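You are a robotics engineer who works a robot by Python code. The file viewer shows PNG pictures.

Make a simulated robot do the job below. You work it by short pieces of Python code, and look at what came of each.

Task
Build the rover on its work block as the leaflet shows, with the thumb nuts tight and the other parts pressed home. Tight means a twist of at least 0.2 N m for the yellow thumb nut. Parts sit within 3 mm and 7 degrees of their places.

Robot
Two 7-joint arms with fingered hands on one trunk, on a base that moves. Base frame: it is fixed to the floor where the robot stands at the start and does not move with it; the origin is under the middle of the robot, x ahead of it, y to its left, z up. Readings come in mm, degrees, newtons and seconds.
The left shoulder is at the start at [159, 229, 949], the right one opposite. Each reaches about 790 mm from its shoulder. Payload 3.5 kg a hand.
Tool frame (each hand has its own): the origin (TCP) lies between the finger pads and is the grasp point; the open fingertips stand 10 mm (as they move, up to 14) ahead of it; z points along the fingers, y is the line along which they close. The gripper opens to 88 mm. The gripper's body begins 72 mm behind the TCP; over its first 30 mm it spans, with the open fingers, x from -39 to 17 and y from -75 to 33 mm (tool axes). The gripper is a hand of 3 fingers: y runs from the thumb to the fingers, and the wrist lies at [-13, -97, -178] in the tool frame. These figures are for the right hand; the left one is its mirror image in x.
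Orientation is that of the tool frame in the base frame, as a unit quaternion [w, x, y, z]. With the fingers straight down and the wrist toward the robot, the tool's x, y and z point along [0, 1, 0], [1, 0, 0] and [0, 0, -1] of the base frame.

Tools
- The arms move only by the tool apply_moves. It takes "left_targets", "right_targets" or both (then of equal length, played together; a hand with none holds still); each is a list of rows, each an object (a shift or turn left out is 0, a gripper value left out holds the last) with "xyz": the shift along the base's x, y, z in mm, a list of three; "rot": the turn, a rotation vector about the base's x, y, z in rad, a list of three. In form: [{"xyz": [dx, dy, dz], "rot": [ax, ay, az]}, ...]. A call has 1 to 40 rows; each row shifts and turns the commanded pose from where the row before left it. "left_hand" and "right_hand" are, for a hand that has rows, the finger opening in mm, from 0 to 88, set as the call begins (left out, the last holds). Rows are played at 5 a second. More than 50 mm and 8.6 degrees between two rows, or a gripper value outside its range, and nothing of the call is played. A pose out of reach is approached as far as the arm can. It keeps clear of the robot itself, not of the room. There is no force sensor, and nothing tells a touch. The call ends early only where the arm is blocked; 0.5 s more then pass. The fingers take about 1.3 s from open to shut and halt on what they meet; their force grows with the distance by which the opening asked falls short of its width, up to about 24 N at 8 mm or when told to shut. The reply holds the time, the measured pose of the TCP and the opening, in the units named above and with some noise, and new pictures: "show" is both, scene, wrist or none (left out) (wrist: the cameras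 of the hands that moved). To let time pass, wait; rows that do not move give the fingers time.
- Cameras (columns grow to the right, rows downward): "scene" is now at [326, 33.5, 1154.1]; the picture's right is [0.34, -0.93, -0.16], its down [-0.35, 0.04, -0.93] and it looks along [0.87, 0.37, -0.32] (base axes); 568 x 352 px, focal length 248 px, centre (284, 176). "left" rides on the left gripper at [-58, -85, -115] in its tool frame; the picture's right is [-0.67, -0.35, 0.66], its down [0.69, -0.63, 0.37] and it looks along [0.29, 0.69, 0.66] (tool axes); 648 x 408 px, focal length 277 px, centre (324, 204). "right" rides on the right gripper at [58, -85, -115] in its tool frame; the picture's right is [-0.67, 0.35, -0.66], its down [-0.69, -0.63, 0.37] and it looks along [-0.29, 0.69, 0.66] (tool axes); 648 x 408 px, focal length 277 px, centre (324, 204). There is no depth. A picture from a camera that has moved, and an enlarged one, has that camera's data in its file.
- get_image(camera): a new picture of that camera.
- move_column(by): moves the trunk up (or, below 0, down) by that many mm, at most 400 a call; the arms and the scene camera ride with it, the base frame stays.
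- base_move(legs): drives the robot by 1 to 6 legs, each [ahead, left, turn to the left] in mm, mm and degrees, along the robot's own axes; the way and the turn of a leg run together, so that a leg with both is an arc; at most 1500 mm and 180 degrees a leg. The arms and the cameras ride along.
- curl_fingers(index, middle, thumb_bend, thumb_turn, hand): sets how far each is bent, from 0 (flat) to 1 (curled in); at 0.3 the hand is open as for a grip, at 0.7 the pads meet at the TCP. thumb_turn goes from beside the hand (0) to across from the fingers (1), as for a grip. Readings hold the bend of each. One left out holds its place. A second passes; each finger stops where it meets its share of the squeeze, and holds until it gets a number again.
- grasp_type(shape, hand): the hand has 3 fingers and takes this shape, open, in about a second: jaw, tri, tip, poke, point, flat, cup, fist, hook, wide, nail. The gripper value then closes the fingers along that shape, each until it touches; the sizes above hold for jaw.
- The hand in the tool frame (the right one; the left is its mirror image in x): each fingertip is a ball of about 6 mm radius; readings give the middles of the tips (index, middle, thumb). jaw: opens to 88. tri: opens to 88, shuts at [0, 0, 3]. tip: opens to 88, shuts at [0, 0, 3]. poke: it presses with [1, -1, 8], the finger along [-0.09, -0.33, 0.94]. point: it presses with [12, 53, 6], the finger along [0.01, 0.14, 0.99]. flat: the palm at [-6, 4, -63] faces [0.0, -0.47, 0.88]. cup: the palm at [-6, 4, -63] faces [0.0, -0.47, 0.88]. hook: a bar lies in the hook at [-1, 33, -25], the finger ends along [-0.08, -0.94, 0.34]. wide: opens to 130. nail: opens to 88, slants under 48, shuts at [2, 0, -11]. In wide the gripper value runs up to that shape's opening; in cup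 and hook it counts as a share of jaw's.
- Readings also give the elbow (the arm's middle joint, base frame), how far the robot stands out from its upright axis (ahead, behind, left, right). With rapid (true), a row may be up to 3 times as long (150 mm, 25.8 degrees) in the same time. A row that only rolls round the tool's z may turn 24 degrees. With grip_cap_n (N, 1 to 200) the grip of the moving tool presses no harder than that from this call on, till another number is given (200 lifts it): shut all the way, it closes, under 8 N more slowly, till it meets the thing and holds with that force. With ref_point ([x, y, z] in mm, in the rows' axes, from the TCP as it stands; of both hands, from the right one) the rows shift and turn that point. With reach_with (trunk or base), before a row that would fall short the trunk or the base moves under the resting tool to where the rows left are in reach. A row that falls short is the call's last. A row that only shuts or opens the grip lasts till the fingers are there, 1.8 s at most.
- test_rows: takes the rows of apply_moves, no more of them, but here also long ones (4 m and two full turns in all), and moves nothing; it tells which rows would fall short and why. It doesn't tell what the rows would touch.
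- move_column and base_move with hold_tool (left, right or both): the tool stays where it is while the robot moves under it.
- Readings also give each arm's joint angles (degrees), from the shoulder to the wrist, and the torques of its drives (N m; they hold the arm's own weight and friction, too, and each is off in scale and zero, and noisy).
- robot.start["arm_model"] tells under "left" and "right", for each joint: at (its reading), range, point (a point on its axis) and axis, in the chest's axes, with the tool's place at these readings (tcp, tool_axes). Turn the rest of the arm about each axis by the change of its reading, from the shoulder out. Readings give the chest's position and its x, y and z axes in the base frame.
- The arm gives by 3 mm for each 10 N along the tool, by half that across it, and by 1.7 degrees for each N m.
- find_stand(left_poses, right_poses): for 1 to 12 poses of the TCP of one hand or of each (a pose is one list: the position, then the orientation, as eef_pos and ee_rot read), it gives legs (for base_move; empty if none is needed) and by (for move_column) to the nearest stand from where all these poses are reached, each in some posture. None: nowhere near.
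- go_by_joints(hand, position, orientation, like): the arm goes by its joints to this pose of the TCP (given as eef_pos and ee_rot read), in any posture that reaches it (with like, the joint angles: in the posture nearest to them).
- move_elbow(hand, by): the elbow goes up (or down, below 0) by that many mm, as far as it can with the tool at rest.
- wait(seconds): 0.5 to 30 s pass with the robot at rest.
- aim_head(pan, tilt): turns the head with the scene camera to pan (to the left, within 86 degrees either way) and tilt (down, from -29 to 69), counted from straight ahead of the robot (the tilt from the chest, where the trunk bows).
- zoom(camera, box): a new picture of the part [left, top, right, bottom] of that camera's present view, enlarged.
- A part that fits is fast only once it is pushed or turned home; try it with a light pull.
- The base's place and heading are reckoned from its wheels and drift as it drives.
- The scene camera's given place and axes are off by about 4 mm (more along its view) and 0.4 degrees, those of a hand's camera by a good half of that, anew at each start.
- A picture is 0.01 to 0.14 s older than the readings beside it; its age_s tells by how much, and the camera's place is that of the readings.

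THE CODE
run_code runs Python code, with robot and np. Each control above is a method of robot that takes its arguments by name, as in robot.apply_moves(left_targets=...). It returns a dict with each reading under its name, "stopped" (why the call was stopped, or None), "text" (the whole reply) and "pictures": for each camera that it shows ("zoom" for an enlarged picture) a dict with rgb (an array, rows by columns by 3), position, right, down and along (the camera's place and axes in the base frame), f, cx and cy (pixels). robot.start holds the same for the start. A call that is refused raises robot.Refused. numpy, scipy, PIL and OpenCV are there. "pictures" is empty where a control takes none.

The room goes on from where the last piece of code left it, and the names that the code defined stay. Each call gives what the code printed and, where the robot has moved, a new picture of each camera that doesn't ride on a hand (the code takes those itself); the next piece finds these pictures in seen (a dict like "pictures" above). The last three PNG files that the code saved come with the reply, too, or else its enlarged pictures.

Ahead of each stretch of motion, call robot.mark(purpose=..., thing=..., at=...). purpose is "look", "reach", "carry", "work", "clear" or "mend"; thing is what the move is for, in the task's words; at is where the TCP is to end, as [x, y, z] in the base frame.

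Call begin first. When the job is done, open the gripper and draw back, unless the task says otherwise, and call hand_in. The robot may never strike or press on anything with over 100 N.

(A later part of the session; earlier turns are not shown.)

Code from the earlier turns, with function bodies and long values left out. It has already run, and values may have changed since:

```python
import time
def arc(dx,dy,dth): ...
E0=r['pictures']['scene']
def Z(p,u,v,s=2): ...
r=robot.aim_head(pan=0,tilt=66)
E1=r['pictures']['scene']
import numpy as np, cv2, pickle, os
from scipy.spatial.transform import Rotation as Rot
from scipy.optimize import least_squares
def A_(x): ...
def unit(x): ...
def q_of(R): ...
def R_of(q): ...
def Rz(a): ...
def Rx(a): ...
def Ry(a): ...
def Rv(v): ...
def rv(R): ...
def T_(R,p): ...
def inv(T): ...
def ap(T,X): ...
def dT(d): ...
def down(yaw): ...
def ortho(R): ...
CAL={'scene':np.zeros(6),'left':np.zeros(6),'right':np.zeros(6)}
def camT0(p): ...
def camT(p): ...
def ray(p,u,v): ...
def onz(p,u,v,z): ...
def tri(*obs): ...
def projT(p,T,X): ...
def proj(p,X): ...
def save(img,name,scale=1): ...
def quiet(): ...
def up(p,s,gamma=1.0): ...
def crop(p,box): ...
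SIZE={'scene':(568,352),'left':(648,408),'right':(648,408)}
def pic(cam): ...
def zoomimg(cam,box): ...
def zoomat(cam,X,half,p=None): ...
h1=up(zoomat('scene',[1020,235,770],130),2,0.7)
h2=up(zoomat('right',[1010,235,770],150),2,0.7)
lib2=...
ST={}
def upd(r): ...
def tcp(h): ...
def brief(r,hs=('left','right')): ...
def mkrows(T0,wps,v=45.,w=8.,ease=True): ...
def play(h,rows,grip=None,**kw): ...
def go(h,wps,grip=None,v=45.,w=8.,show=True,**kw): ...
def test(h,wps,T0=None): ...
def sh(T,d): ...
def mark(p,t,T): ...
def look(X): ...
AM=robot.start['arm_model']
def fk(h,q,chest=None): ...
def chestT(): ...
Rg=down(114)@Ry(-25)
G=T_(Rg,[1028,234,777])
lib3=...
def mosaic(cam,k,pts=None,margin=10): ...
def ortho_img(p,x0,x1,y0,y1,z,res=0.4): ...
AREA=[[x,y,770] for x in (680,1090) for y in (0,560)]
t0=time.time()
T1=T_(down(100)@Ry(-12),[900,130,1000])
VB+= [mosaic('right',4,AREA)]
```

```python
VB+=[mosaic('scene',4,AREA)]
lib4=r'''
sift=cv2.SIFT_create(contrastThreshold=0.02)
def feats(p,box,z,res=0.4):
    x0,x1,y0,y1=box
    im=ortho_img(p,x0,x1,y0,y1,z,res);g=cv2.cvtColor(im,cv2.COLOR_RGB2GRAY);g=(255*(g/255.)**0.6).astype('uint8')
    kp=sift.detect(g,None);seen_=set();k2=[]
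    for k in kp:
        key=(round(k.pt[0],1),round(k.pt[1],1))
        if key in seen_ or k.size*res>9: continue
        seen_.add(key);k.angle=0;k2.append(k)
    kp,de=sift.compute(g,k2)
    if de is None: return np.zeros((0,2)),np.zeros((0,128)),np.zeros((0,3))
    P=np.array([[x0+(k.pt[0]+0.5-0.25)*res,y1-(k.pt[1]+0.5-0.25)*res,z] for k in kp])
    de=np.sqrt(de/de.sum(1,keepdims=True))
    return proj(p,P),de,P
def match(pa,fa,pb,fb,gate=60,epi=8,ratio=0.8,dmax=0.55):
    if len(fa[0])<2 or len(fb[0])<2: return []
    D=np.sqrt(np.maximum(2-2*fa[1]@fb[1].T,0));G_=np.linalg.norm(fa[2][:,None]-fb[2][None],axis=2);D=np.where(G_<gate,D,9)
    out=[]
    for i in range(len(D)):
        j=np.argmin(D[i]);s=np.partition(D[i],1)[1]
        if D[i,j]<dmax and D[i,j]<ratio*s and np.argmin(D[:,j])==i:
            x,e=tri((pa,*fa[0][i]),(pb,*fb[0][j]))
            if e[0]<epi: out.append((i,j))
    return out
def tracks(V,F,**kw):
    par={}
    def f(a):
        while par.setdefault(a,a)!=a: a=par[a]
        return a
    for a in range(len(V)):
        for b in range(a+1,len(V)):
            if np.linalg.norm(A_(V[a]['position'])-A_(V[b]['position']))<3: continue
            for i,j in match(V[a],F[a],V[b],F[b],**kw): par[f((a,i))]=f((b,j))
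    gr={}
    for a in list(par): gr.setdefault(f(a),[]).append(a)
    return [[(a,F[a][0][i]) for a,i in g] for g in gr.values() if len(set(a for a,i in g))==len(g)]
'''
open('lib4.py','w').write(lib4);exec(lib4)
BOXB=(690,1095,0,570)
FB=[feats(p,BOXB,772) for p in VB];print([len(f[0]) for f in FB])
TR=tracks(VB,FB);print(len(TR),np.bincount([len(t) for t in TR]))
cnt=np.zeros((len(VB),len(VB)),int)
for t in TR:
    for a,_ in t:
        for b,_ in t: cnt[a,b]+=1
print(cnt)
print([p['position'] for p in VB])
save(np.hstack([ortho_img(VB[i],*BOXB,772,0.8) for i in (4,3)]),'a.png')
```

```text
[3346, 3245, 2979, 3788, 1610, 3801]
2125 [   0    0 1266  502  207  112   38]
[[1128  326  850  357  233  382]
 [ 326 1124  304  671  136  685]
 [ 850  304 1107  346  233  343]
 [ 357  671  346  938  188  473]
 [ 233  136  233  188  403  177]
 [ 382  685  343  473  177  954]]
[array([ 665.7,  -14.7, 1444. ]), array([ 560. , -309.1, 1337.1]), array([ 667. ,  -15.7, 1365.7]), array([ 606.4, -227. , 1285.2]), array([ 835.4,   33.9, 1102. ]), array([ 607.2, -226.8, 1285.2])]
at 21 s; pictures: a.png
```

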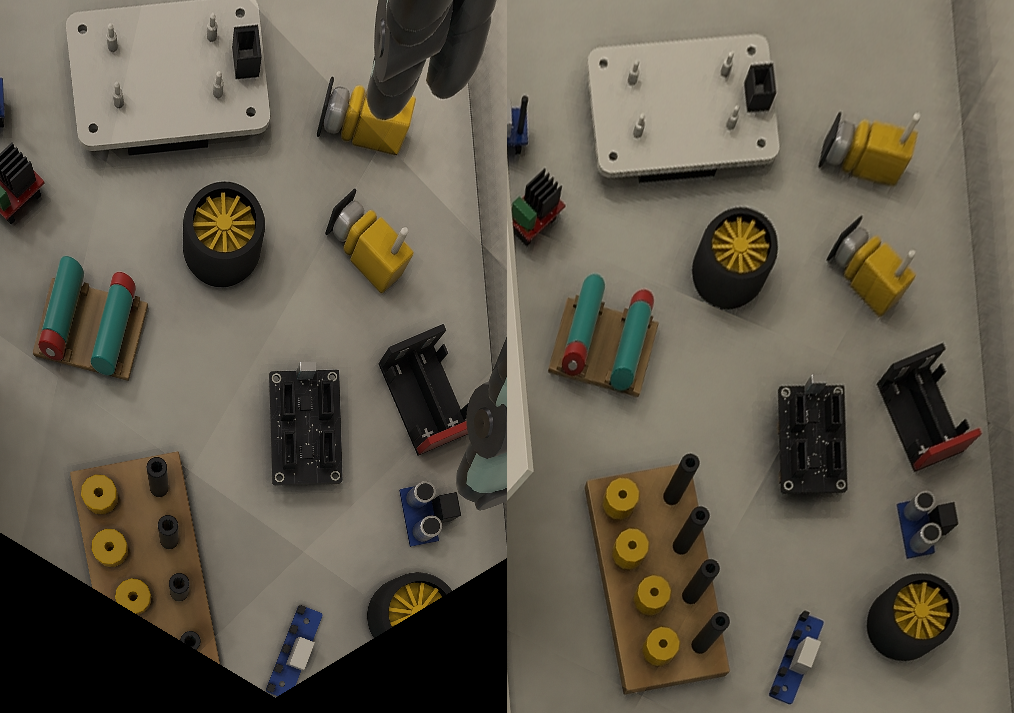

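```python
lib5=r'''
def prep(V,TR,minlen=2,maxn=900):
    TR=[t for t in TR if len(t)>=minlen];TR=sorted(TR,key=lambda t:-len(t))[:maxn]
    vi=[];ti=[];d=[]
    for k,t in enumerate(TR):
        for a,uv in t:
            p=V[a];vi.append(a);ti.append(k);d.append(unit([(uv[0]-p['cx'])/p['f'],(uv[1]-p['cy'])/p['f'],1]))
    return dict(V=[{k:v for k,v in p.items() if k!='rgb'} for p in V],vi=np.array(vi),ti=np.array(ti),d=np.array(d),n=len(TR))
def set_res(S,Ts):
    Ts=np.array(Ts);R=Ts[S['vi'],:3,:3];o=Ts[S['vi'],:3,3];d=np.einsum('nij,nj->ni',R,S['d'])
    M=np.eye(3)-d[:,:,None]*d[:,None,:];w=np.ones(len(d))
    for it in range(2):
        A=np.zeros((S['n'],3,3));b=np.zeros((S['n'],3));np.add.at(A,S['ti'],M*w[:,None,None]);np.add.at(b,S['ti'],np.einsum('nij,nj->ni',M,o)*w[:,None])
        X=np.linalg.solve(A+1e-12*np.eye(3),b[...,None])[...,0];Y=X[S['ti']]-o;L=np.linalg.norm(Y,axis=1);w=(500/L)**2
    e=np.einsum('nij,nj->ni',M,Y)/L[:,None];e=np.einsum('nji,nj->ni',R,e)[:,:2]
    return e*1000,X
def keep(S,ok):
    m=ok[S['ti']];idx=np.cumsum(ok)-1
    return dict(S,vi=S['vi'][m],ti=idx[S['ti'][m]],d=S['d'][m],n=int(ok.sum()))
def ba(sets,sp=0.3,sr=0.04,verbose=True,rounds=3):
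    cams=['scene','left','right'];nv=[len(S['V']) for S in sets];off=np.r_[0,np.cumsum(nv)]
    pri=np.r_[[4,4,6,.4,.4,.4],[2.2,2.2,3,.22,.22,.22],[2.2,2.2,3,.22,.22,.22],np.tile([sp]*3+[sr]*3,off[-1])]
    T0=[[camT0(p) for p in S['V']] for S in sets]
    def poses(x,k): return [T0[k][i]@dT(x[18+6*(off[k]+i):24+6*(off[k]+i)])@dT(x[6*cams.index(p['cam']):][:6]) for i,p in enumerate(sets[k]['V'])]
    def rs(x,k): return set_res(sets[k],poses(x,k))[0].ravel()
    x=np.r_[CAL['scene'],CAL['left'],CAL['right'],np.zeros(6*off[-1])];sets=list(sets)
    for rd in range(rounds):
        for it in range(4):
            H=np.diag(1/pri**2);g=x/pri**2
            for k in range(len(sets)):
                r0=rs(x,k);idx=np.r_[0:18,18+6*off[k]:18+6*off[k+1]];J=np.zeros((len(r0),len(idx)))
                for c,j in enumerate(idx):
                    y=x.copy();y[j]+=1e-3;J[:,c]=(rs(y,k)-r0)/1e-3
                sc=max(1.5*np.median(np.abs(r0)),0.1);w=1/(1+(r0/(2*sc))**2)/(max(sc,0.3)*2.5)**2
                H[np.ix_(idx,idx)]+=J.T@(J*w[:,None]);g[idx]+=J.T@(w*r0)
            x=x-np.linalg.solve(H,g)
        for k in range(len(sets)):
            e=np.linalg.norm(set_res(sets[k],poses(x,k))[0],axis=1);m=np.zeros(sets[k]['n']);np.maximum.at(m,sets[k]['ti'],e)
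            if rd<rounds-1: sets[k]=keep(sets[k],m<max(4*np.median(e),0.8))
    sd=np.sqrt(np.diag(np.linalg.inv(H)));out=[]
    for k in range(len(sets)):
        e,X=set_res(sets[k],poses(x,k));out.append((X,poses(x,k)))
        if verbose: print('set',k,'n',sets[k]['n'],'med err mrad',np.median(np.linalg.norm(e,axis=1)).round(3),'view dev rms',np.sqrt((x[18+6*off[k]:18+6*off[k+1]].reshape(-1,6)**2).mean(0)))
    if verbose:
        for i,c in enumerate(cams): print(c,x[6*i:6*i+6],'+-',sd[6*i:6*i+6])
    return x,out
def plane(X,z0,tol=2.5):
    m=np.abs(X[:,2]-z0)<tol*2;c=X[m].mean(0)
    for it in range(6):
        A=np.c_[X[m,0]-c[0],X[m,1]-c[1],np.ones(m.sum())];a=np.linalg.lstsq(A,X[m,2],rcond=None)[0]
        e=X[:,2]-np.c_[X[:,0]-c[0],X[:,1]-c[1],np.ones(len(X))]@a;m=np.abs(e)<max(2.5*np.std(e[m]),0.3)
    return c,a,np.std(e[m]),m.sum()
'''
open('lib5.py','w').write(lib5);exec(lib5)
SB=prep(VB,TR,3)
x,out=ba([SB])
print(x[18:].reshape(-1,6))
X=out[0][0];h,e=np.histogram(X[:,2],bins=np.arange(745,800,2));print(dict(zip(e,h)))
z0=e[np.argmax(h)]+1;c,a,s,n=plane(X,z0);print(c,a[2],np.degrees(a[:2]),s,n)
quiet()
```

```text
set 0 n 588 med err mrad 0.239 view dev rms [0.24 0.07 0.17 0.01 0.05 0.01]
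scene [-3.37 -2.11 -7.68  0.78  0.06 -0.38] +- [1.4  1.12 1.1  0.11 0.07 0.09]
left [0. 0. 0. 0. 0. 0.] +- [2.2  2.2  3.   0.22 0.22 0.22]
right [-1.95 -1.23  0.18 -0.02  0.2  -0.08] +- [1.09 1.54 1.02 0.06 0.1  0.09]
[[ 0.44  0.09 -0.18 -0.02  0.09 -0.01]
 [ 0.05  0.03 -0.02  0.    0.01 -0.02]
 [-0.37 -0.14  0.34  0.02 -0.07  0.02]
 [-0.04 -0.04  0.01  0.   -0.    0.  ]
 [-0.1   0.02 -0.16 -0.   -0.02 -0.01]
 [-0.03 -0.01 -0.01  0.   -0.01  0.01]]
{np.int64(745): np.int64(0), np.int64(747): np.int64(0), np.int64(749): np.int64(0), np.int64(751): np.int64(0), np.int64(753): np.int64(0), np.int64(755): np.int64(0), np.int64(757): np.int64(0), np.int64(759): np.int64(0), np.int64(761): np.int64(0), np.int64(763): np.int64(0), np.int64(765): np.int64(0), np.int64(767): np.int64(0), np.int64(769): np.int64(0), np.int64(771): np.int64(0), np.int64(773): np.int64(0), np.int64(775): np.int64(0), np.int64(777): np.int64(3), np.int64(779): np.int64(6), np.int64(781): np.int64(9), np.int64(783): np.int64(26), np.int64(785): np.int64(29), np.int64(787): np.int64(15), np.int64(789): np.int64(8), np.int64(791): np.int64(14), np.int64(793): np.int64(35), np.int64(795): np.int64(121), np.int64(797): np.int64(46)}
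[903.65 287.24 796.52] 799.5416671489589 [ 0.18 -0.15] 4.162874047205001 470
at 21 s; pictures: q.png
```

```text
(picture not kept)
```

```python
h,e=np.histogram(X[:,2],bins=np.arange(770,840,2));print({int(a):int(b) for a,b in zip(e,h)})
ims=[]
for i in (0,4,5):
    im=ortho_img(VB[i],880,1090,120,330,775,0.4).copy();ims.append((255*(im/255.)**0.7).astype('uint8'))
save(np.hstack(ims),'a.png')
im=ortho_img(VB[5],*BOXB,790,0.8).copy()
for P in X:
    Q=onz(VB[5],*projT(VB[5],out[0][1][5],P),790);col=(255,0,0) if P[2]>802 else (0,255,0) if P[2]>792 else (0,0,255)
    cv2.circle(im,(int((Q[0]-690)/0.8),int((570-Q[1])/0.8)),2,col,-1)
save(im,'b.png')
```

```text
{770: 0, 772: 0, 774: 0, 776: 0, 778: 4, 780: 9, 782: 18, 784: 32, 786: 20, 788: 11, 790: 7, 792: 25, 794: 59, 796: 107, 798: 36, 800: 43, 802: 122, 804: 51, 806: 9, 808: 5, 810: 3, 812: 3, 814: 6, 816: 3, 818: 1, 820: 2, 822: 5, 824: 2, 826: 0, 828: 0, 830: 0, 832: 1, 834: 0, 836: 0}
at 21 s; pictures: a.png, b.png
```

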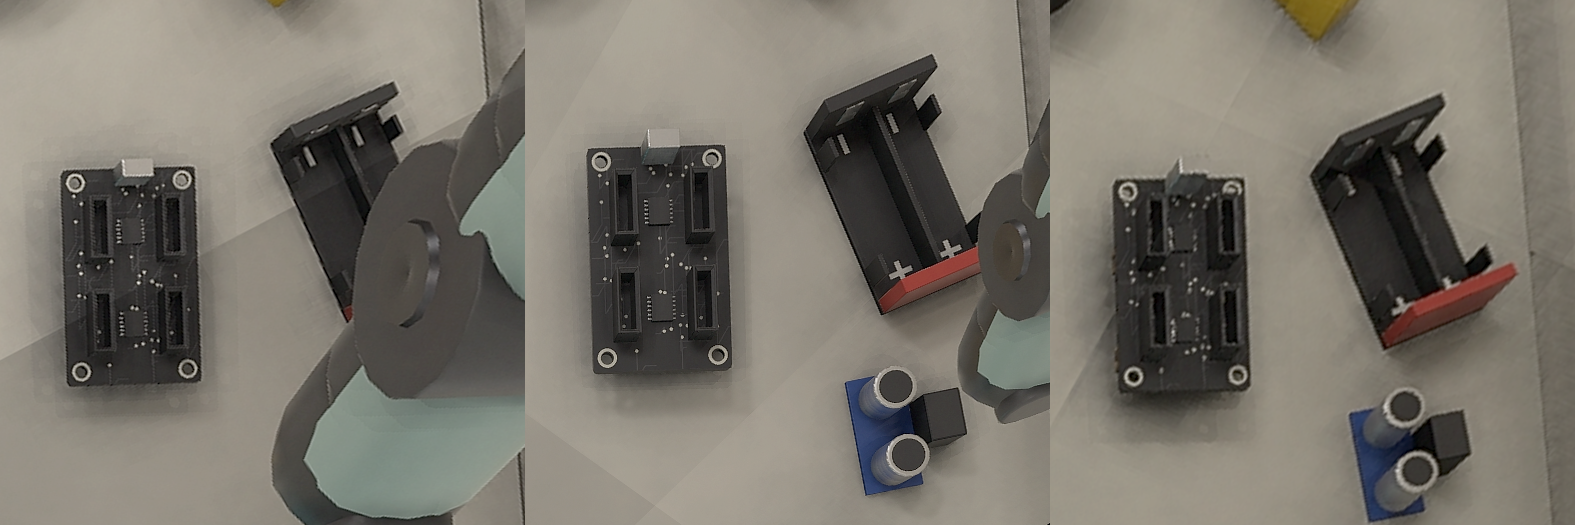

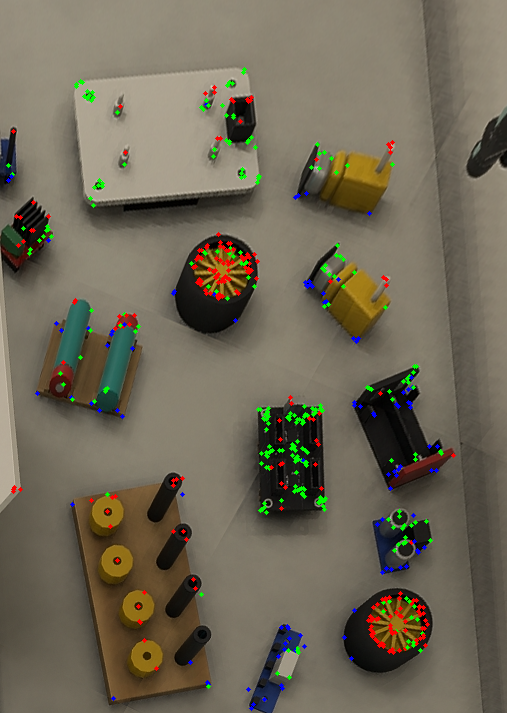

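```python
CAL['scene']=x[:6].copy();CAL['right']=x[12:18].copy()
np.set_printoptions(precision=3)
for i in range(4):
    r=upd(robot.wait(seconds=0.5));p=pic('right');s_=pic('scene');Tm=inv(tcp('right'))@camT0(p)
    print(A_(r['right_eef_pos']),p['position'],np.degrees(rv(camT0(p)[:3,:3]@camT0(VB[4])[:3,:3].T)),Tm[:3,3],s_['position'],r['robot x, y, heading'])
np.set_printoptions(precision=2)
h1=up(zoomat('scene',[1015,215,790],90),2,0.7);save(h1,'a.png')
h2=up(zoomat('right',[1015,215,790],90),2,0.7);save(h2,'b.png')
```

```text
[ 899.1  130.3 1002.6] [ 835.1   34.2 1102.5] [ 0.003  0.012 -0.004] [  57.518  -83.488 -114.161] [ 607.2 -226.8 1285.2] [549.5, -421.3, 84.3]
[ 899.1  130.2 1002.6] [ 835.1   34.2 1102.5] [ 0.002  0.016 -0.005] [  57.5    -83.389 -114.157] [ 607.2 -226.8 1285.2] [549.5, -421.3, 84.3]
[ 899.1  130.2 1002.6] [ 835.1   34.2 1102.5] [ 0.002  0.016 -0.005] [  57.5    -83.389 -114.157] [ 607.2 -226.8 1285.2] [549.5, -421.3, 84.3]
[ 899.1  130.2 1002.6] [ 835.1   34.2 1102.5] [ 0.002  0.02  -0.005] [  57.5    -83.389 -114.157] [ 607.2 -226.8 1285.2] [549.5, -421.3, 84.3]
at 23 s; pictures: scene, a.png, b.png
```

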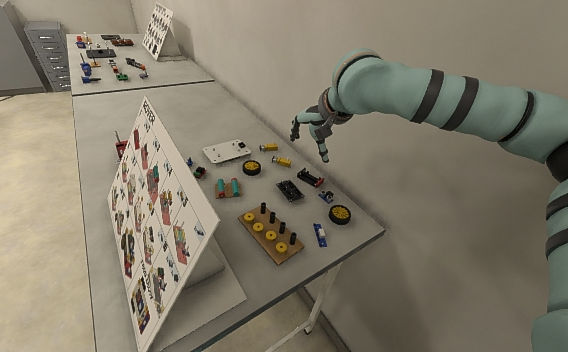

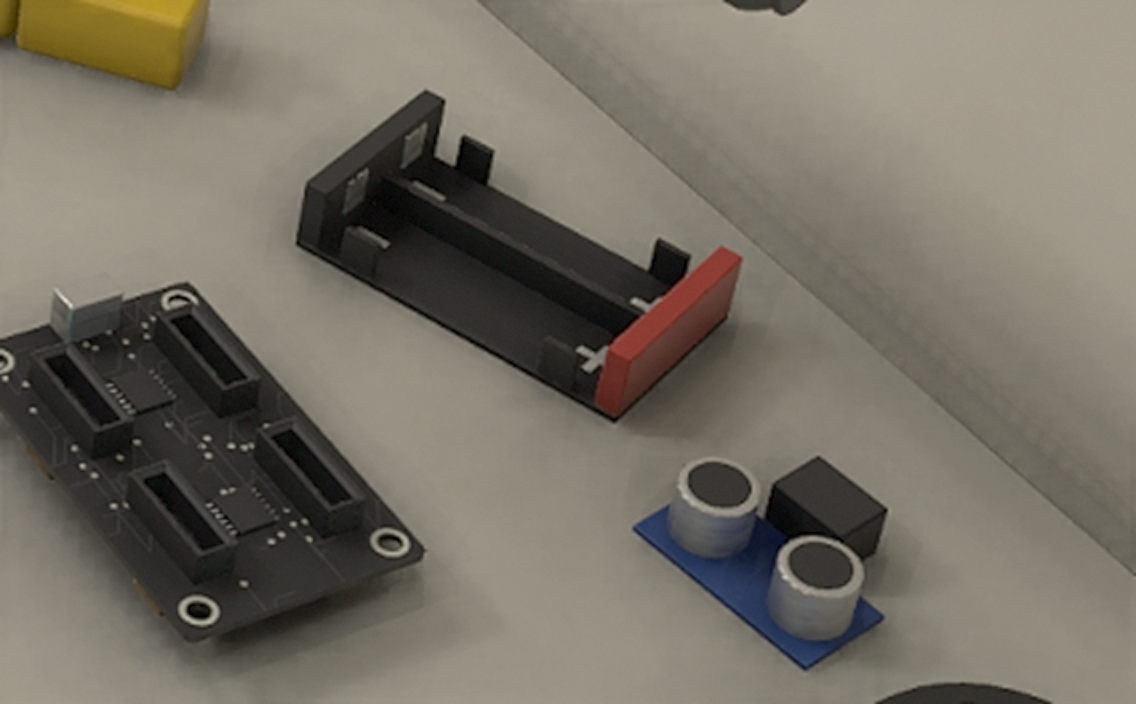

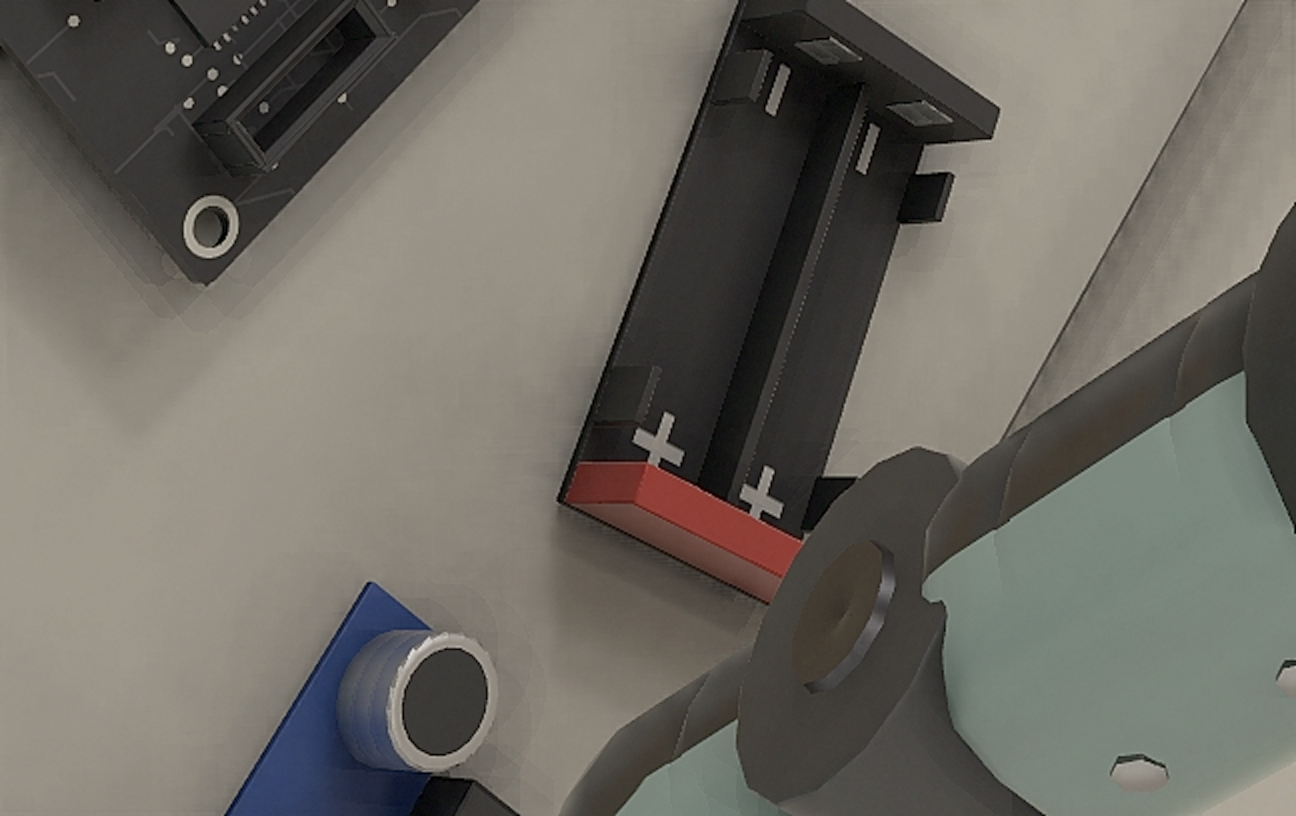

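```python
Hp={}
for n,a,b in [('red top outer L',(626,364),(633,501)),('red top inner L',(608,349),(648,463)),('red bottom L',(614,420),(557,501)),('blk top outer R',(427,89),(1000,110)),('blk top inner R',(446,101),(991,138)),
 ('plus L',(594,359),(659,443)),('mb hole',(390,543),(211,227)),('sonar pcb',(633,528),(371,582)),('eye',(721,485),(445,700))]:
    Hp[n],e=tri((h1,*a),(h2,*b));print(n,Hp[n],e)
zt=(Hp['red top outer L'][2]+Hp['blk top outer R'][2])/2
C4=np.array([onz(h1,u,v,zt) for u,v in [(626,364),(742,260),(427,89),(306,183)]]);print(C4)
print([np.linalg.norm(C4[i]-C4[(i+1)%4]) for i in range(4)])
d=(C4[2]+C4[3]-C4[0]-C4[1]);hy=np.degrees(np.arctan2(d[1],d[0]));hc=C4.mean(0);print(hc,hy)
print('edge',onz(h1,480,2,779),onz(h1,1130,572,779))
quiet()
```

```text
red top outer L [1018.18  201.7   796.56] [0.11, 0.11]
red top inner L [1015.7   205.46  798.24] [0.24, 0.24]
red bottom L [1016.    199.22  784.72] [0.1, 0.1]
blk top outer R [1025.62  286.77  800.85] [0.22, 0.22]
blk top inner R [1028.45  283.51  799.27] [0.31, 0.31]
plus L [1023.97  217.11  783.3 ] [0.08, 0.08]
mb hole [948.53 178.54 795.55] [0.17, 0.17]
sonar pcb [1003.27  174.13  782.56] [0.18, 0.18]
eye [1015.05  166.69  795.88] [0.44, 0.44]
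[[1016.27  199.88  798.71]
 [1056.98  216.98  798.71]
 [1027.59  288.83  798.71]
 [ 987.06  271.49  798.71]]
[np.float64(44.15944631614616), np.float64(77.63634256696704), np.float64(44.08677200454182), np.float64(77.33840679285555)]
[1021.97  244.29  798.71] 112.21970317147554
edge [1073.67  332.37  779.  ] [1090.  128.  779.]
at 23 s; pictures: q.png
```

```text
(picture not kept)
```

```python
G=T_(down(hy)@Ry(-20),[hc[0],hc[1],795.5])
mark('reach','battery holder',G)
go('right',sh(G,[-8,-3,42]),grip=88)
VB+=[mosaic('right',4,AREA)];FB=FB+[feats(VB[-1],BOXB,790)]
print((inv(tcp('right'))@camT0(VB[-1]))[:3,3])
h1=up(zoomat('scene',[1015,235,830],170),2,0.7);save(h1,'a.png')
h2=up(zoomat('right',[1022,244,795],75),2,0.7);save(h2,'b.png')
```

```text
right pos [1015.4  238.7  836.3] w 87.8 elbow [1027.8 -152.2 1073.7] q [ 82.  68. -78.  67.  92. -42.   1.] tq [13.14  5.96  5.36  0.07 -0.06  0.32  0.16]
t 25.3 base [549.5, -421.3, 84.3] chest [555.1, -379.1, 1078.1] trunk [-158.0, 296.0] stopped None ["right joints allow a turn about the tool's z of: [0.0, -40.0]"]
  err [ 1.43 -2.59 -1.2 ] [ 0.13 -0.28 -0.08]
[  58.51  -84.59 -114.98]
at 25 s; pictures: scene, a.png, b.png
```

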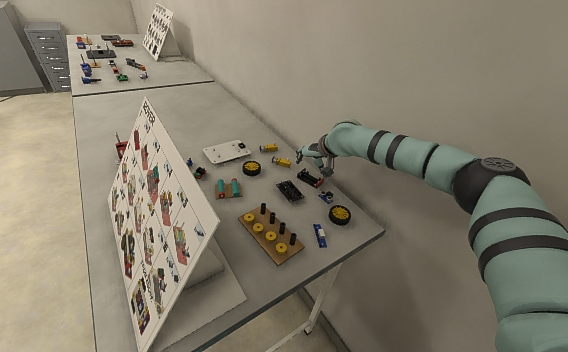

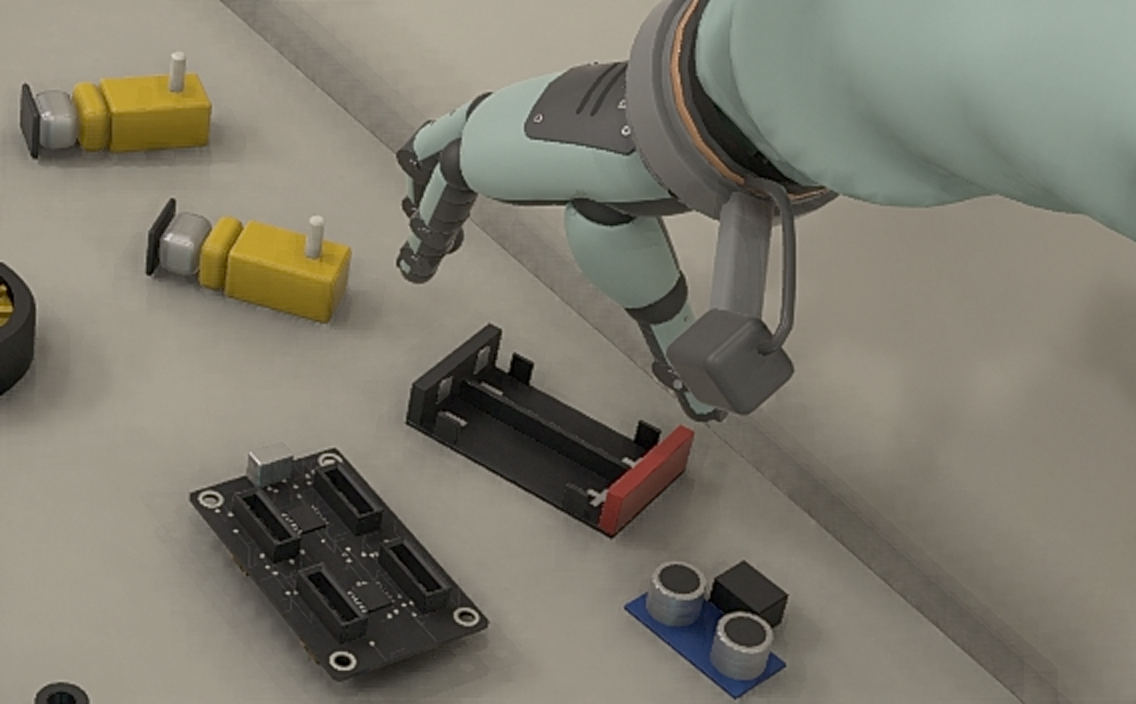

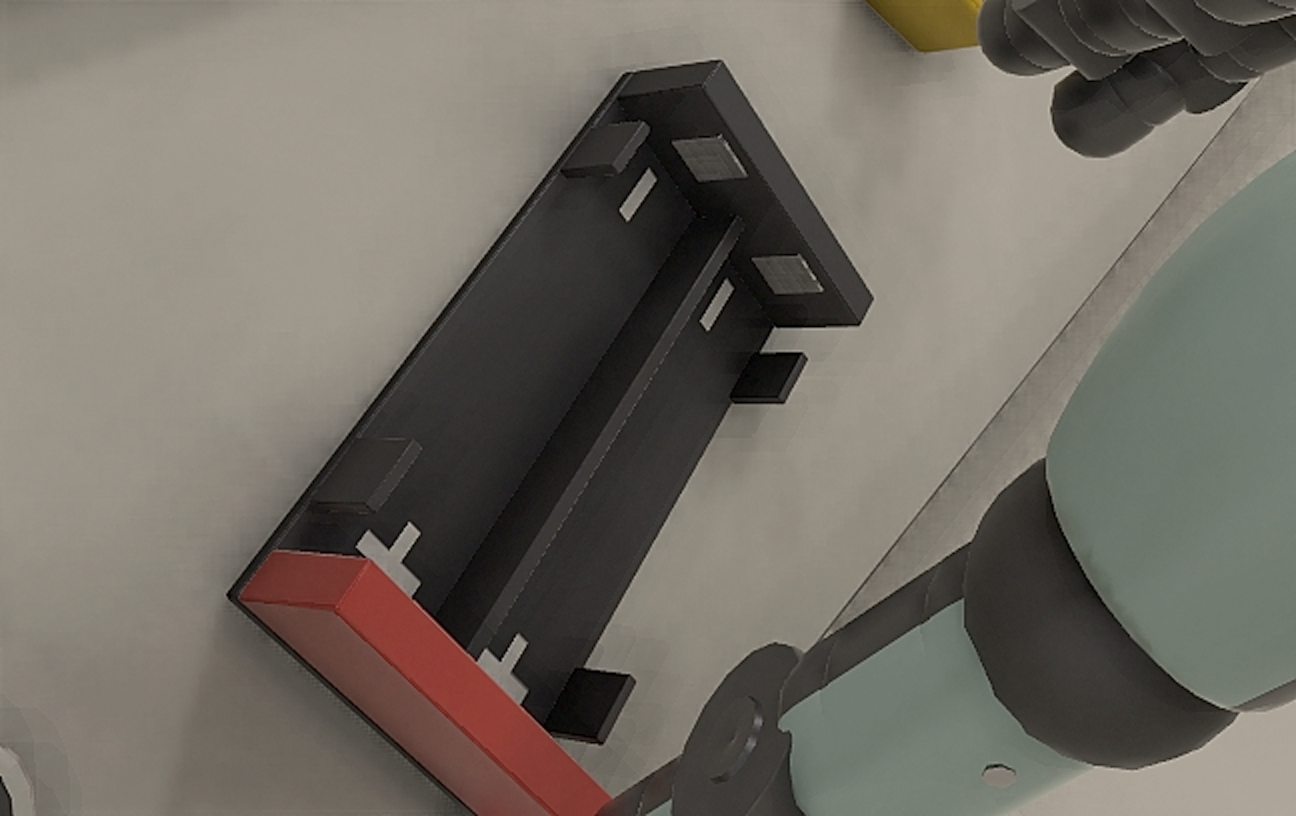

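```python
FB=[feats(p,BOXB,792) for p in VB]
TR=tracks(VB,FB,epi=2.5);SB=prep(VB,TR,3)
print(np.bincount(SB['vi']))
x,out=ba([SB],sp=0.5,sr=0.08);print(x[18:].reshape(-1,6))
CAL['scene']=x[:6].copy();CAL['right']=x[12:18].copy()
lib6=r'''
def fit(model,obs,T0,dims=None,dof='xyzw',prior=None,dsig=3.,verbose=True):
    """model(dims)->dict name->xyz; obs: list of (pic,{name:(u,v)}); pose T0@delta. dof from x y z u v w (u,v,w = rot about x,y,z)"""
    idx=['xyzuvw'.index(c) for c in dof];dk=list(dims) if dims else []
    def un(x):
        d=np.zeros(6);d[idx]=x[:len(idx)];return T0@dT(d),({k:dims[k]+x[len(idx)+i] for i,k in enumerate(dk)})
    def res(x,full=False):
        T,D=un(x);M=model(**D) if callable(model) else model;r=[];names=[]
        for p,o in obs:
            Tc=camT(p)
            for n,uv in o.items():
                X=ap(T,M[n]);r.append((projT(p,Tc,X)-A_(uv))/p['f']*np.linalg.norm(X-Tc[:3,3])*p.get('wt',1));names.append((p['cam'][0],n))
        if full: return dict(zip([a+str(i)+':'+b for i,(a,b) in enumerate(names)],r))
        r=np.concatenate(r)/0.2
        return np.r_[r,x[len(idx):]/dsig,x[:len(idx)]/(A_(prior)[idx] if prior is not None else 1e3)]
    s=least_squares(res,np.zeros(len(idx)+len(dk)),loss='soft_l1',f_scale=2);T,D=un(s.x)
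    if verbose:
        R=res(s.x,True);e={k:round(float(np.linalg.norm(v)),2) for k,v in R.items()}
        print('pos',T[:3,3],'rpy',Rot.from_matrix(T[:3,:3]).as_euler('xyz',degrees=True),{k:round(float(v),2) for k,v in D.items()},'rms',round(float(np.sqrt(np.mean(A_(list(e.values()))**2))),2),'worst',sorted(e.items(),key=lambda a:-a[1])[:3])
    return T,D
def draw(p,segs,col=(0,255,0),im=None):
    im=np.ascontiguousarray(p['rgb'].copy()) if im is None else im
    for s in segs:
        uv=proj(p,A_(s))
        if np.abs(uv).max()<2e4: cv2.polylines(im,[np.round((uv-0.5)*16).astype(np.int32)],False,col,1,cv2.LINE_AA,4)
    return im
def circ(c,r,n=(0,0,1),N=33):
    n=unit(n);a=unit(np.cross(n,[1,0,0] if abs(n[0])<0.9 else [0,1,0]));b=np.cross(n,a);t=np.linspace(0,2*np.pi,N)[:,None]
    return A_(c)+r*(np.cos(t)*a+np.sin(t)*b)
def rect(x0,x1,y0,y1,z): return A_([[x0,y0,z],[x1,y0,z],[x1,y1,z],[x0,y1,z],[x0,y0,z]])
def boxs(x0,x1,y0,y1,z0,z1): return [rect(x0,x1,y0,y1,z0),rect(x0,x1,y0,y1,z1)]+[A_([[x,y,z0],[x,y,z1]]) for x in (x0,x1) for y in (y0,y1)]
def aps(T,segs): return [ap(T,s) for s in segs]
'''
open('lib6.py','w').write(lib6);exec(lib6)
# holder frame: +x toward red end, +y left, z up from its underside
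def holder(L=77.5,W=44,H=18.5,t=5):
    M={}
    for e,sx in (('r',1),('b',-1)):
        for s,sy in (('L',1),('R',-1)):
            M[e+'to'+s]=[sx*L/2,sy*W/2,H];M[e+'ti'+s]=[sx*(L/2-t),sy*W/2,H];M[e+'bo'+s]=[sx*L/2,sy*W/2,0]
    return M
ob=[(h1,{'rtoR':(620,500),'rtiR':(608,489),'rtoL':(694,434),'rboR':(611,537),'btoL':(492,324),'btiL':(501,332),'bboR':(406,423),'btoR':(413,385)}),
    (h2,{'rtoR':(336,609),'rtiR':(370,560),'rboR':(227,595),'btoR':(721,60),'btiR':(705,84),'btoL':(873,298),'btiL':(860,324),'bboR':(624,73)})]
TH,DH=fit(holder,ob,T_(Rz(hy-180),[1022,244,780]),dict(L=77.5,W=44,H=18.5,t=5))
TH2,_=fit(holder(**DH),ob[1:],TH,dof='xyzuvw')
quiet()
```

```text
[445 544 471 625 260 608 113]
set 0 n 598 med err mrad 0.24 view dev rms [0.33 0.17 0.23 0.03 0.05 0.02]
scene [-2.43 -1.57 -6.33  0.79  0.09 -0.35] +- [1.52 1.27 1.36 0.12 0.08 0.13]
left [0. 0. 0. 0. 0. 0.] +- [2.2  2.2  3.   0.22 0.22 0.22]
right [-0.89 -0.4   1.9  -0.06  0.15 -0.04] +- [1.12 1.53 1.21 0.08 0.11 0.12]
[[ 0.57 -0.02 -0.27 -0.02  0.13 -0.01]
 [ 0.09  0.08 -0.1   0.03  0.01 -0.02]
 [-0.32 -0.06  0.46  0.04 -0.04  0.02]
 [-0.08 -0.07 -0.   -0.   -0.   -0.  ]
 [-0.52  0.34 -0.22 -0.06 -0.02 -0.03]
 [-0.05 -0.03  0.06  0.   -0.01  0.01]
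 [ 0.23 -0.28  0.09  0.04 -0.05  0.  ]]
pos [1024.21  244.57  781.23] rpy [  0.     0.   -67.07] {'L': 77.21, 'W': 43.22, 'H': 16.09, 't': 4.75} rms 0.42 worst [('s1:rtiR', 0.79), ('s4:btoL', 0.59), ('s5:btiL', 0.59)]
pos [1023.97  243.67  782.28] rpy [  0.14  -0.38 -67.16] {} rms 0.14 worst [('r1:rtiR', 0.2), ('r0:rtoR', 0.18), ('r7:bboR', 0.18)]
at 25 s; pictures: q.png
```

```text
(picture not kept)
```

```python
G=T_(down(112.9)@Ry(-20),[1024.1,244.2,795.0])
mark('reach','battery holder',G)
go('right',[(sh(G,[0,0,20]),15),(G,10)])
def grip(h,w,cap=None,n=1):
    kw={} if cap is None else {'grip_cap_n':cap}
    r=upd(robot.apply_moves(**{h+'_targets':[{'xyz':[0,0,0]}]*n,h+'_hand':float(w)},**kw));print('width',r[h+'_gripper_width'],'tips',r[h+'_fingertips'],'pos',r[h+'_eef_pos'],r['stopped']);return r
grip('right',0,15)
h2=up(zoomat('right',[1022,244,795],75),1.5,0.7);save(h2,'a.png')
```

```text
right pos [1022.8  245.   796.9] w 87.8 elbow [1016.3 -142.8 1050.4] q [ 79.  64. -78.  59.  96. -37.  -8.] tq [14.25  7.38  4.71  0.22 -0.04  0.29  0.23]
t 26.7 base [549.5, -421.3, 84.3] chest [555.1, -379.0, 1078.1] trunk [-158.0, 296.0] stopped None ["right joints allow a turn about the tool's z of: [0.0, -30.0]"]
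  err [-1.3  0.8  1.9] [0.11 0.27 0.1 ]
width 72.8 tips [[5.3, 41.9, 3.0], [-9.2, 43.3, 2.8], [-0.2, -43.0, 3.5]] pos [1023.0, 245.1, 797.0] None
at 28 s; pictures: scene, a.png
```

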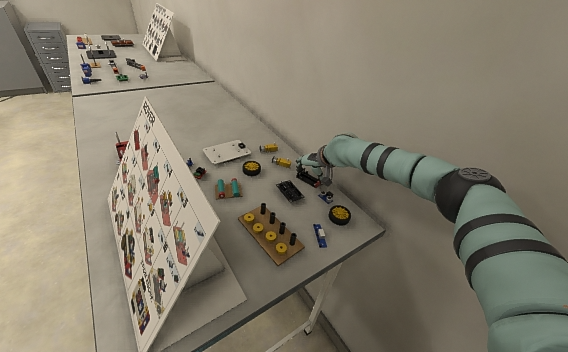

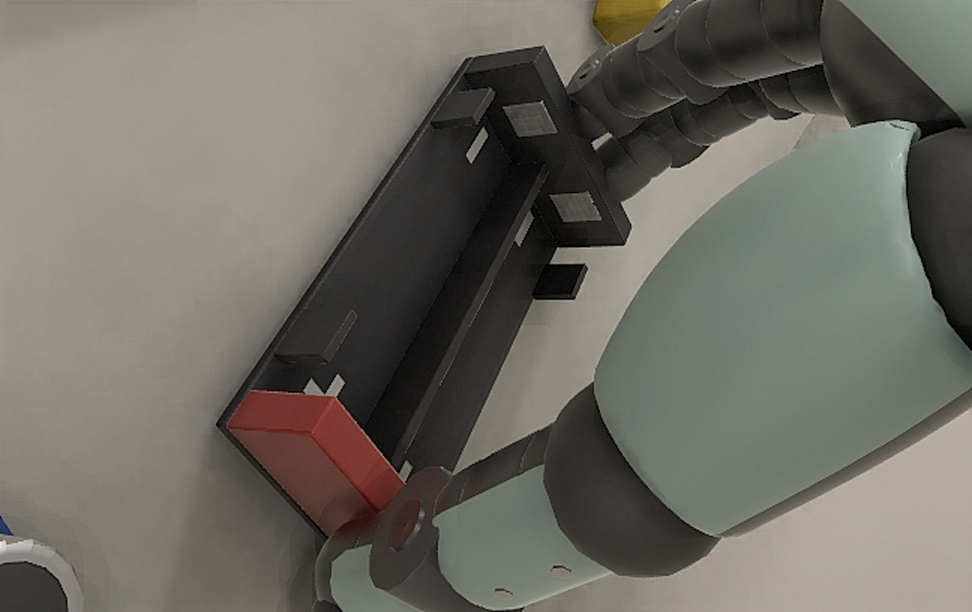

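```python
def baseT():
    x_,y_,h_=ST['robot x, y, heading'];return T_(Rz(h_),[x_,y_,0])
Tc=baseT()@T_(down(45)@Ry(-20),[420,-130,1150])
mark('carry','battery holder',Tc)
Tm=T_(down(118)@Ry(-20),[900,130,1010])
go('right',[(sh(tcp('right'),[0,0,30]),15),Tm,Tc])
r=upd(robot.aim_head(pan=0,tilt=68))
E2=mosaic('scene',3,[[550,-200,300],[300,-250,300],[850,-300,300]]);save(up(crop(E2,[450,450,1250,900]),1.3,0.6),'a.png')
h2=up(zoomat('right',tcp('right')[:3,3],75),1.5,0.7);save(h2,'b.png')
save(up(crop(up(E1,3),[450,450,1250,900]),1.3,0.6),'c.png')
```

```text
right pos [ 720.9  -13.8 1150.6] w 70.8 elbow [1010.3 -212.3 1256.7] q [134.  79. -71. 125. 128. -95.  59.] tq [ 7.84  0.28  4.01 -2.83 -0.25  0.03  0.16]
t 31.8 base [549.5, -421.3, 84.3] chest [553.3, -379.7, 1075.3] trunk [-158.0, 296.0] stopped None ["right joints allow a turn about the tool's z of: [90.0, -60.0]"]
  err [0.33 2.49 0.6 ] [-0.43 -0.2  -0.23]
at 33 s; pictures: scene, a.png, b.png, c.png
```

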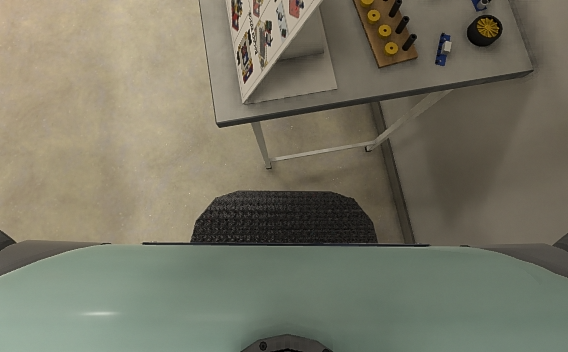

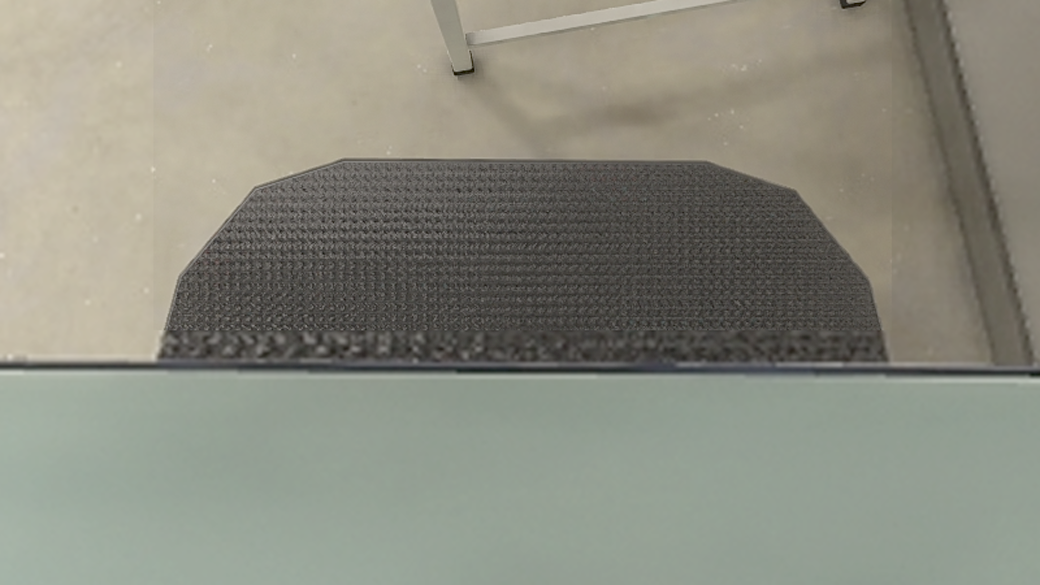

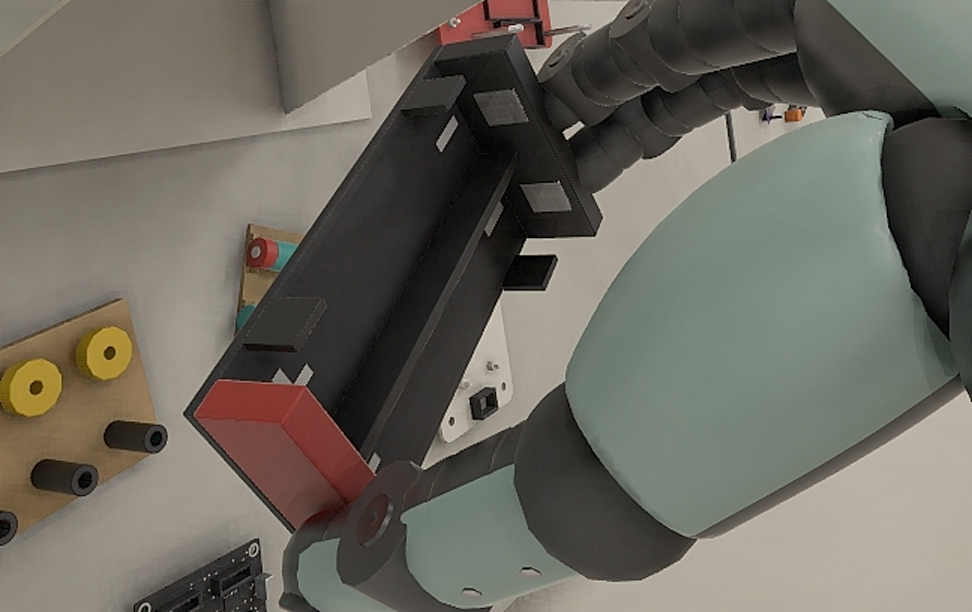

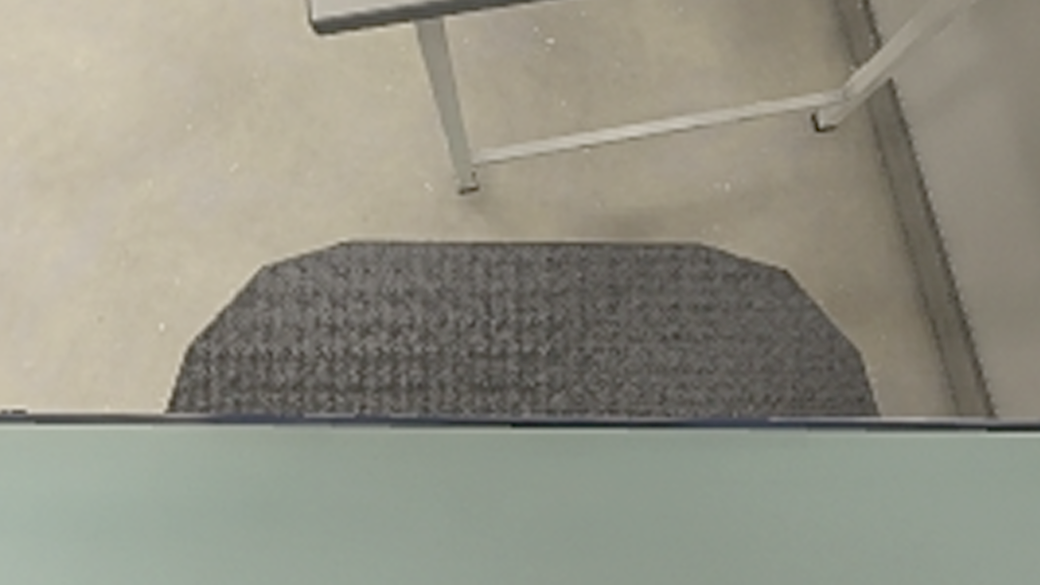

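```python
pa=up(crop(E2,[450,450,1250,900]),1.3);pb=up(crop(up(E1,3),[450,450,1250,900]),1.3);pb['cam']='scene'
for a,b in [((343,159),(345,241)),((707,161),(700,243)),((252,188),(263,267)),((796,190),(786,270)),((180,277),(187,351)),((869,281),(861,356))]:
    X_,e=tri((pa,*a),(pb,*b));print(ap(inv(baseT()),X_),e)
Tn=tcp('right')
ob=[(h2,{'rtoR':(281,422),'rtiR':(305,387),'rboR':(183,415),'btoR':(515,33),'btiR':(505,49),'btoL':(603,218),'btiL':(595,236),'bboR':(441,46)})]
TH3,_=fit(holder(**DH),ob,Tn@inv(G)@TH,dof='xyzuvw')
I=inv(Tn)@TH3;I0=inv(T_(G[:3,:3],[1023,245.1,797]))@TH2
print(I[:3,3],I0[:3,3],np.degrees(rv(I0[:3,:3].T@I[:3,:3])))
print('tips in holder frame',ap(inv(I),ST['right_fingertips']))
r=upd(robot.wait(seconds=1));print(r['right_gripper_width'],r['right_fingertips'],r['right_bend'])
quiet()
```

```text
[217.44 113.53 689.59] [8.39, 8.39]
[ 219.27 -113.52  679.8 ] [7.03, 7.03]
[206.2  182.96 627.94] [9.25, 9.25]
[ 207.39 -182.92  627.31] [9.78, 9.78]
[148.92 250.18 564.45] [12.0, 12.0]
[ 149.51 -252.77  560.59] [11.91, 11.91]
pos [ 718.51  -16.78 1136.13] rpy [ -1.12  -0.88 -51.29] {} rms 0.26 worst [('r7:bboR', 0.62), ('r1:rtiR', 0.26), ('r2:rboR', 0.17)]
[ 8.44 -0.69 12.35] [ 4.72 -1.7  13.95] [-1.15 -0.04 -0.3 ]
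tips in holder frame [[-42.51  -0.69  10.16]
 [-41.96  12.08  14.84]
 [ 42.67   3.98  11.34]]
71.7 [[5.3, 41.9, 3.0], [-8.3, 41.3, 3.2], [1.9, -43.5, 2.0]] [0.37, 0.37, 0.39, 0.98]
at 34 s; pictures: scene, q.png
```

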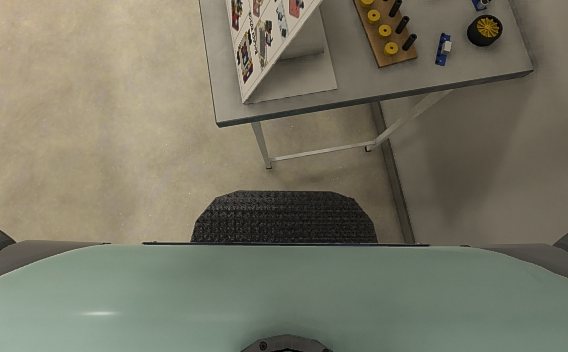

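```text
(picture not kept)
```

```python
lib7=r'''
def drive(poses,**kw):
    x_,y_,h_=ST['robot x, y, heading'];legs=[]
    for X,Y,H in poses:
        d=Rz(-h_)[:2,:2]@A_([X-x_,Y-y_]);legs.append(arc(d[0],d[1],H-h_));x_,y_,h_=X,Y,H
    t0=ST['t'];r=upd(robot.base_move(legs=legs,**kw));brief(r,());print('took',r['t']-t0,'stands out',r['stands out']);return r
def arc(dx,dy,dth):
    t=np.radians(dth)
    if abs(t)<1e-6: return [float(dx),float(dy),0.0]
    V=np.array([[np.sin(t),-(1-np.cos(t))],[1-np.cos(t),np.sin(t)]])/t
    a=np.linalg.solve(V,[dx,dy]); return [float(a[0]),float(a[1]),float(dth)]
def baseT():
    x_,y_,h_=ST['robot x, y, heading'];return T_(Rz(h_),[x_,y_,0])
def grip(h,w,cap=None,n=1):
    kw={} if cap is None else {'grip_cap_n':cap}
    r=upd(robot.apply_moves(**{h+'_targets':[{'xyz':[0,0,0]}]*n,h+'_hand':float(w)},**kw));print('width',r[h+'_gripper_width'],'tips',r[h+'_fingertips'],'pos',r[h+'_eef_pos'],r['stopped']);return r
'''
open('lib7.py','w').write(lib7);exec(lib7)
mark('carry','battery holder',[540,560,1150])
drive([(110,-80,25),(140,640,-10)])
look([560,545,800])
a=pic('scene');save(up(a,2),'a.png');save(up(pic('right'),1.5),'b.png')
brief(robot.wait(seconds=0.5))
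```

```text
t 41.3 base [130.1, 633.9, -10.9] chest [168.9, 623.5, 1075.2] trunk [-158.0, 297.0] stopped None ['cut short: leg 1']
took 7.0 stands out [505.0, 251.0, 527.0, 498.0]
left pos [ 609.4  800.8 1242.9] w 88.0 elbow [ 422.4 1045.7 1250.7] q [ 138.   88.  -69.  104.  146. -126.   94.] tq [ 7.11 -2.46  2.8  -2.71 -0.22 -0.08 -0.05]
right pos [ 517.1  426.2 1150.8] w 71.3 elbow [ 294.3  157.1 1253.8] q [134.  79. -71. 125. 128. -95.  59.] tq [ 8.19 -0.08  3.87 -2.87 -0.28  0.    0.19]
t 43.1 base [130.0, 633.7, -10.9] chest [168.7, 623.8, 1075.6] trunk [-158.0, 297.0] stopped None []
at 43 s; pictures: scene, a.png, b.png
```

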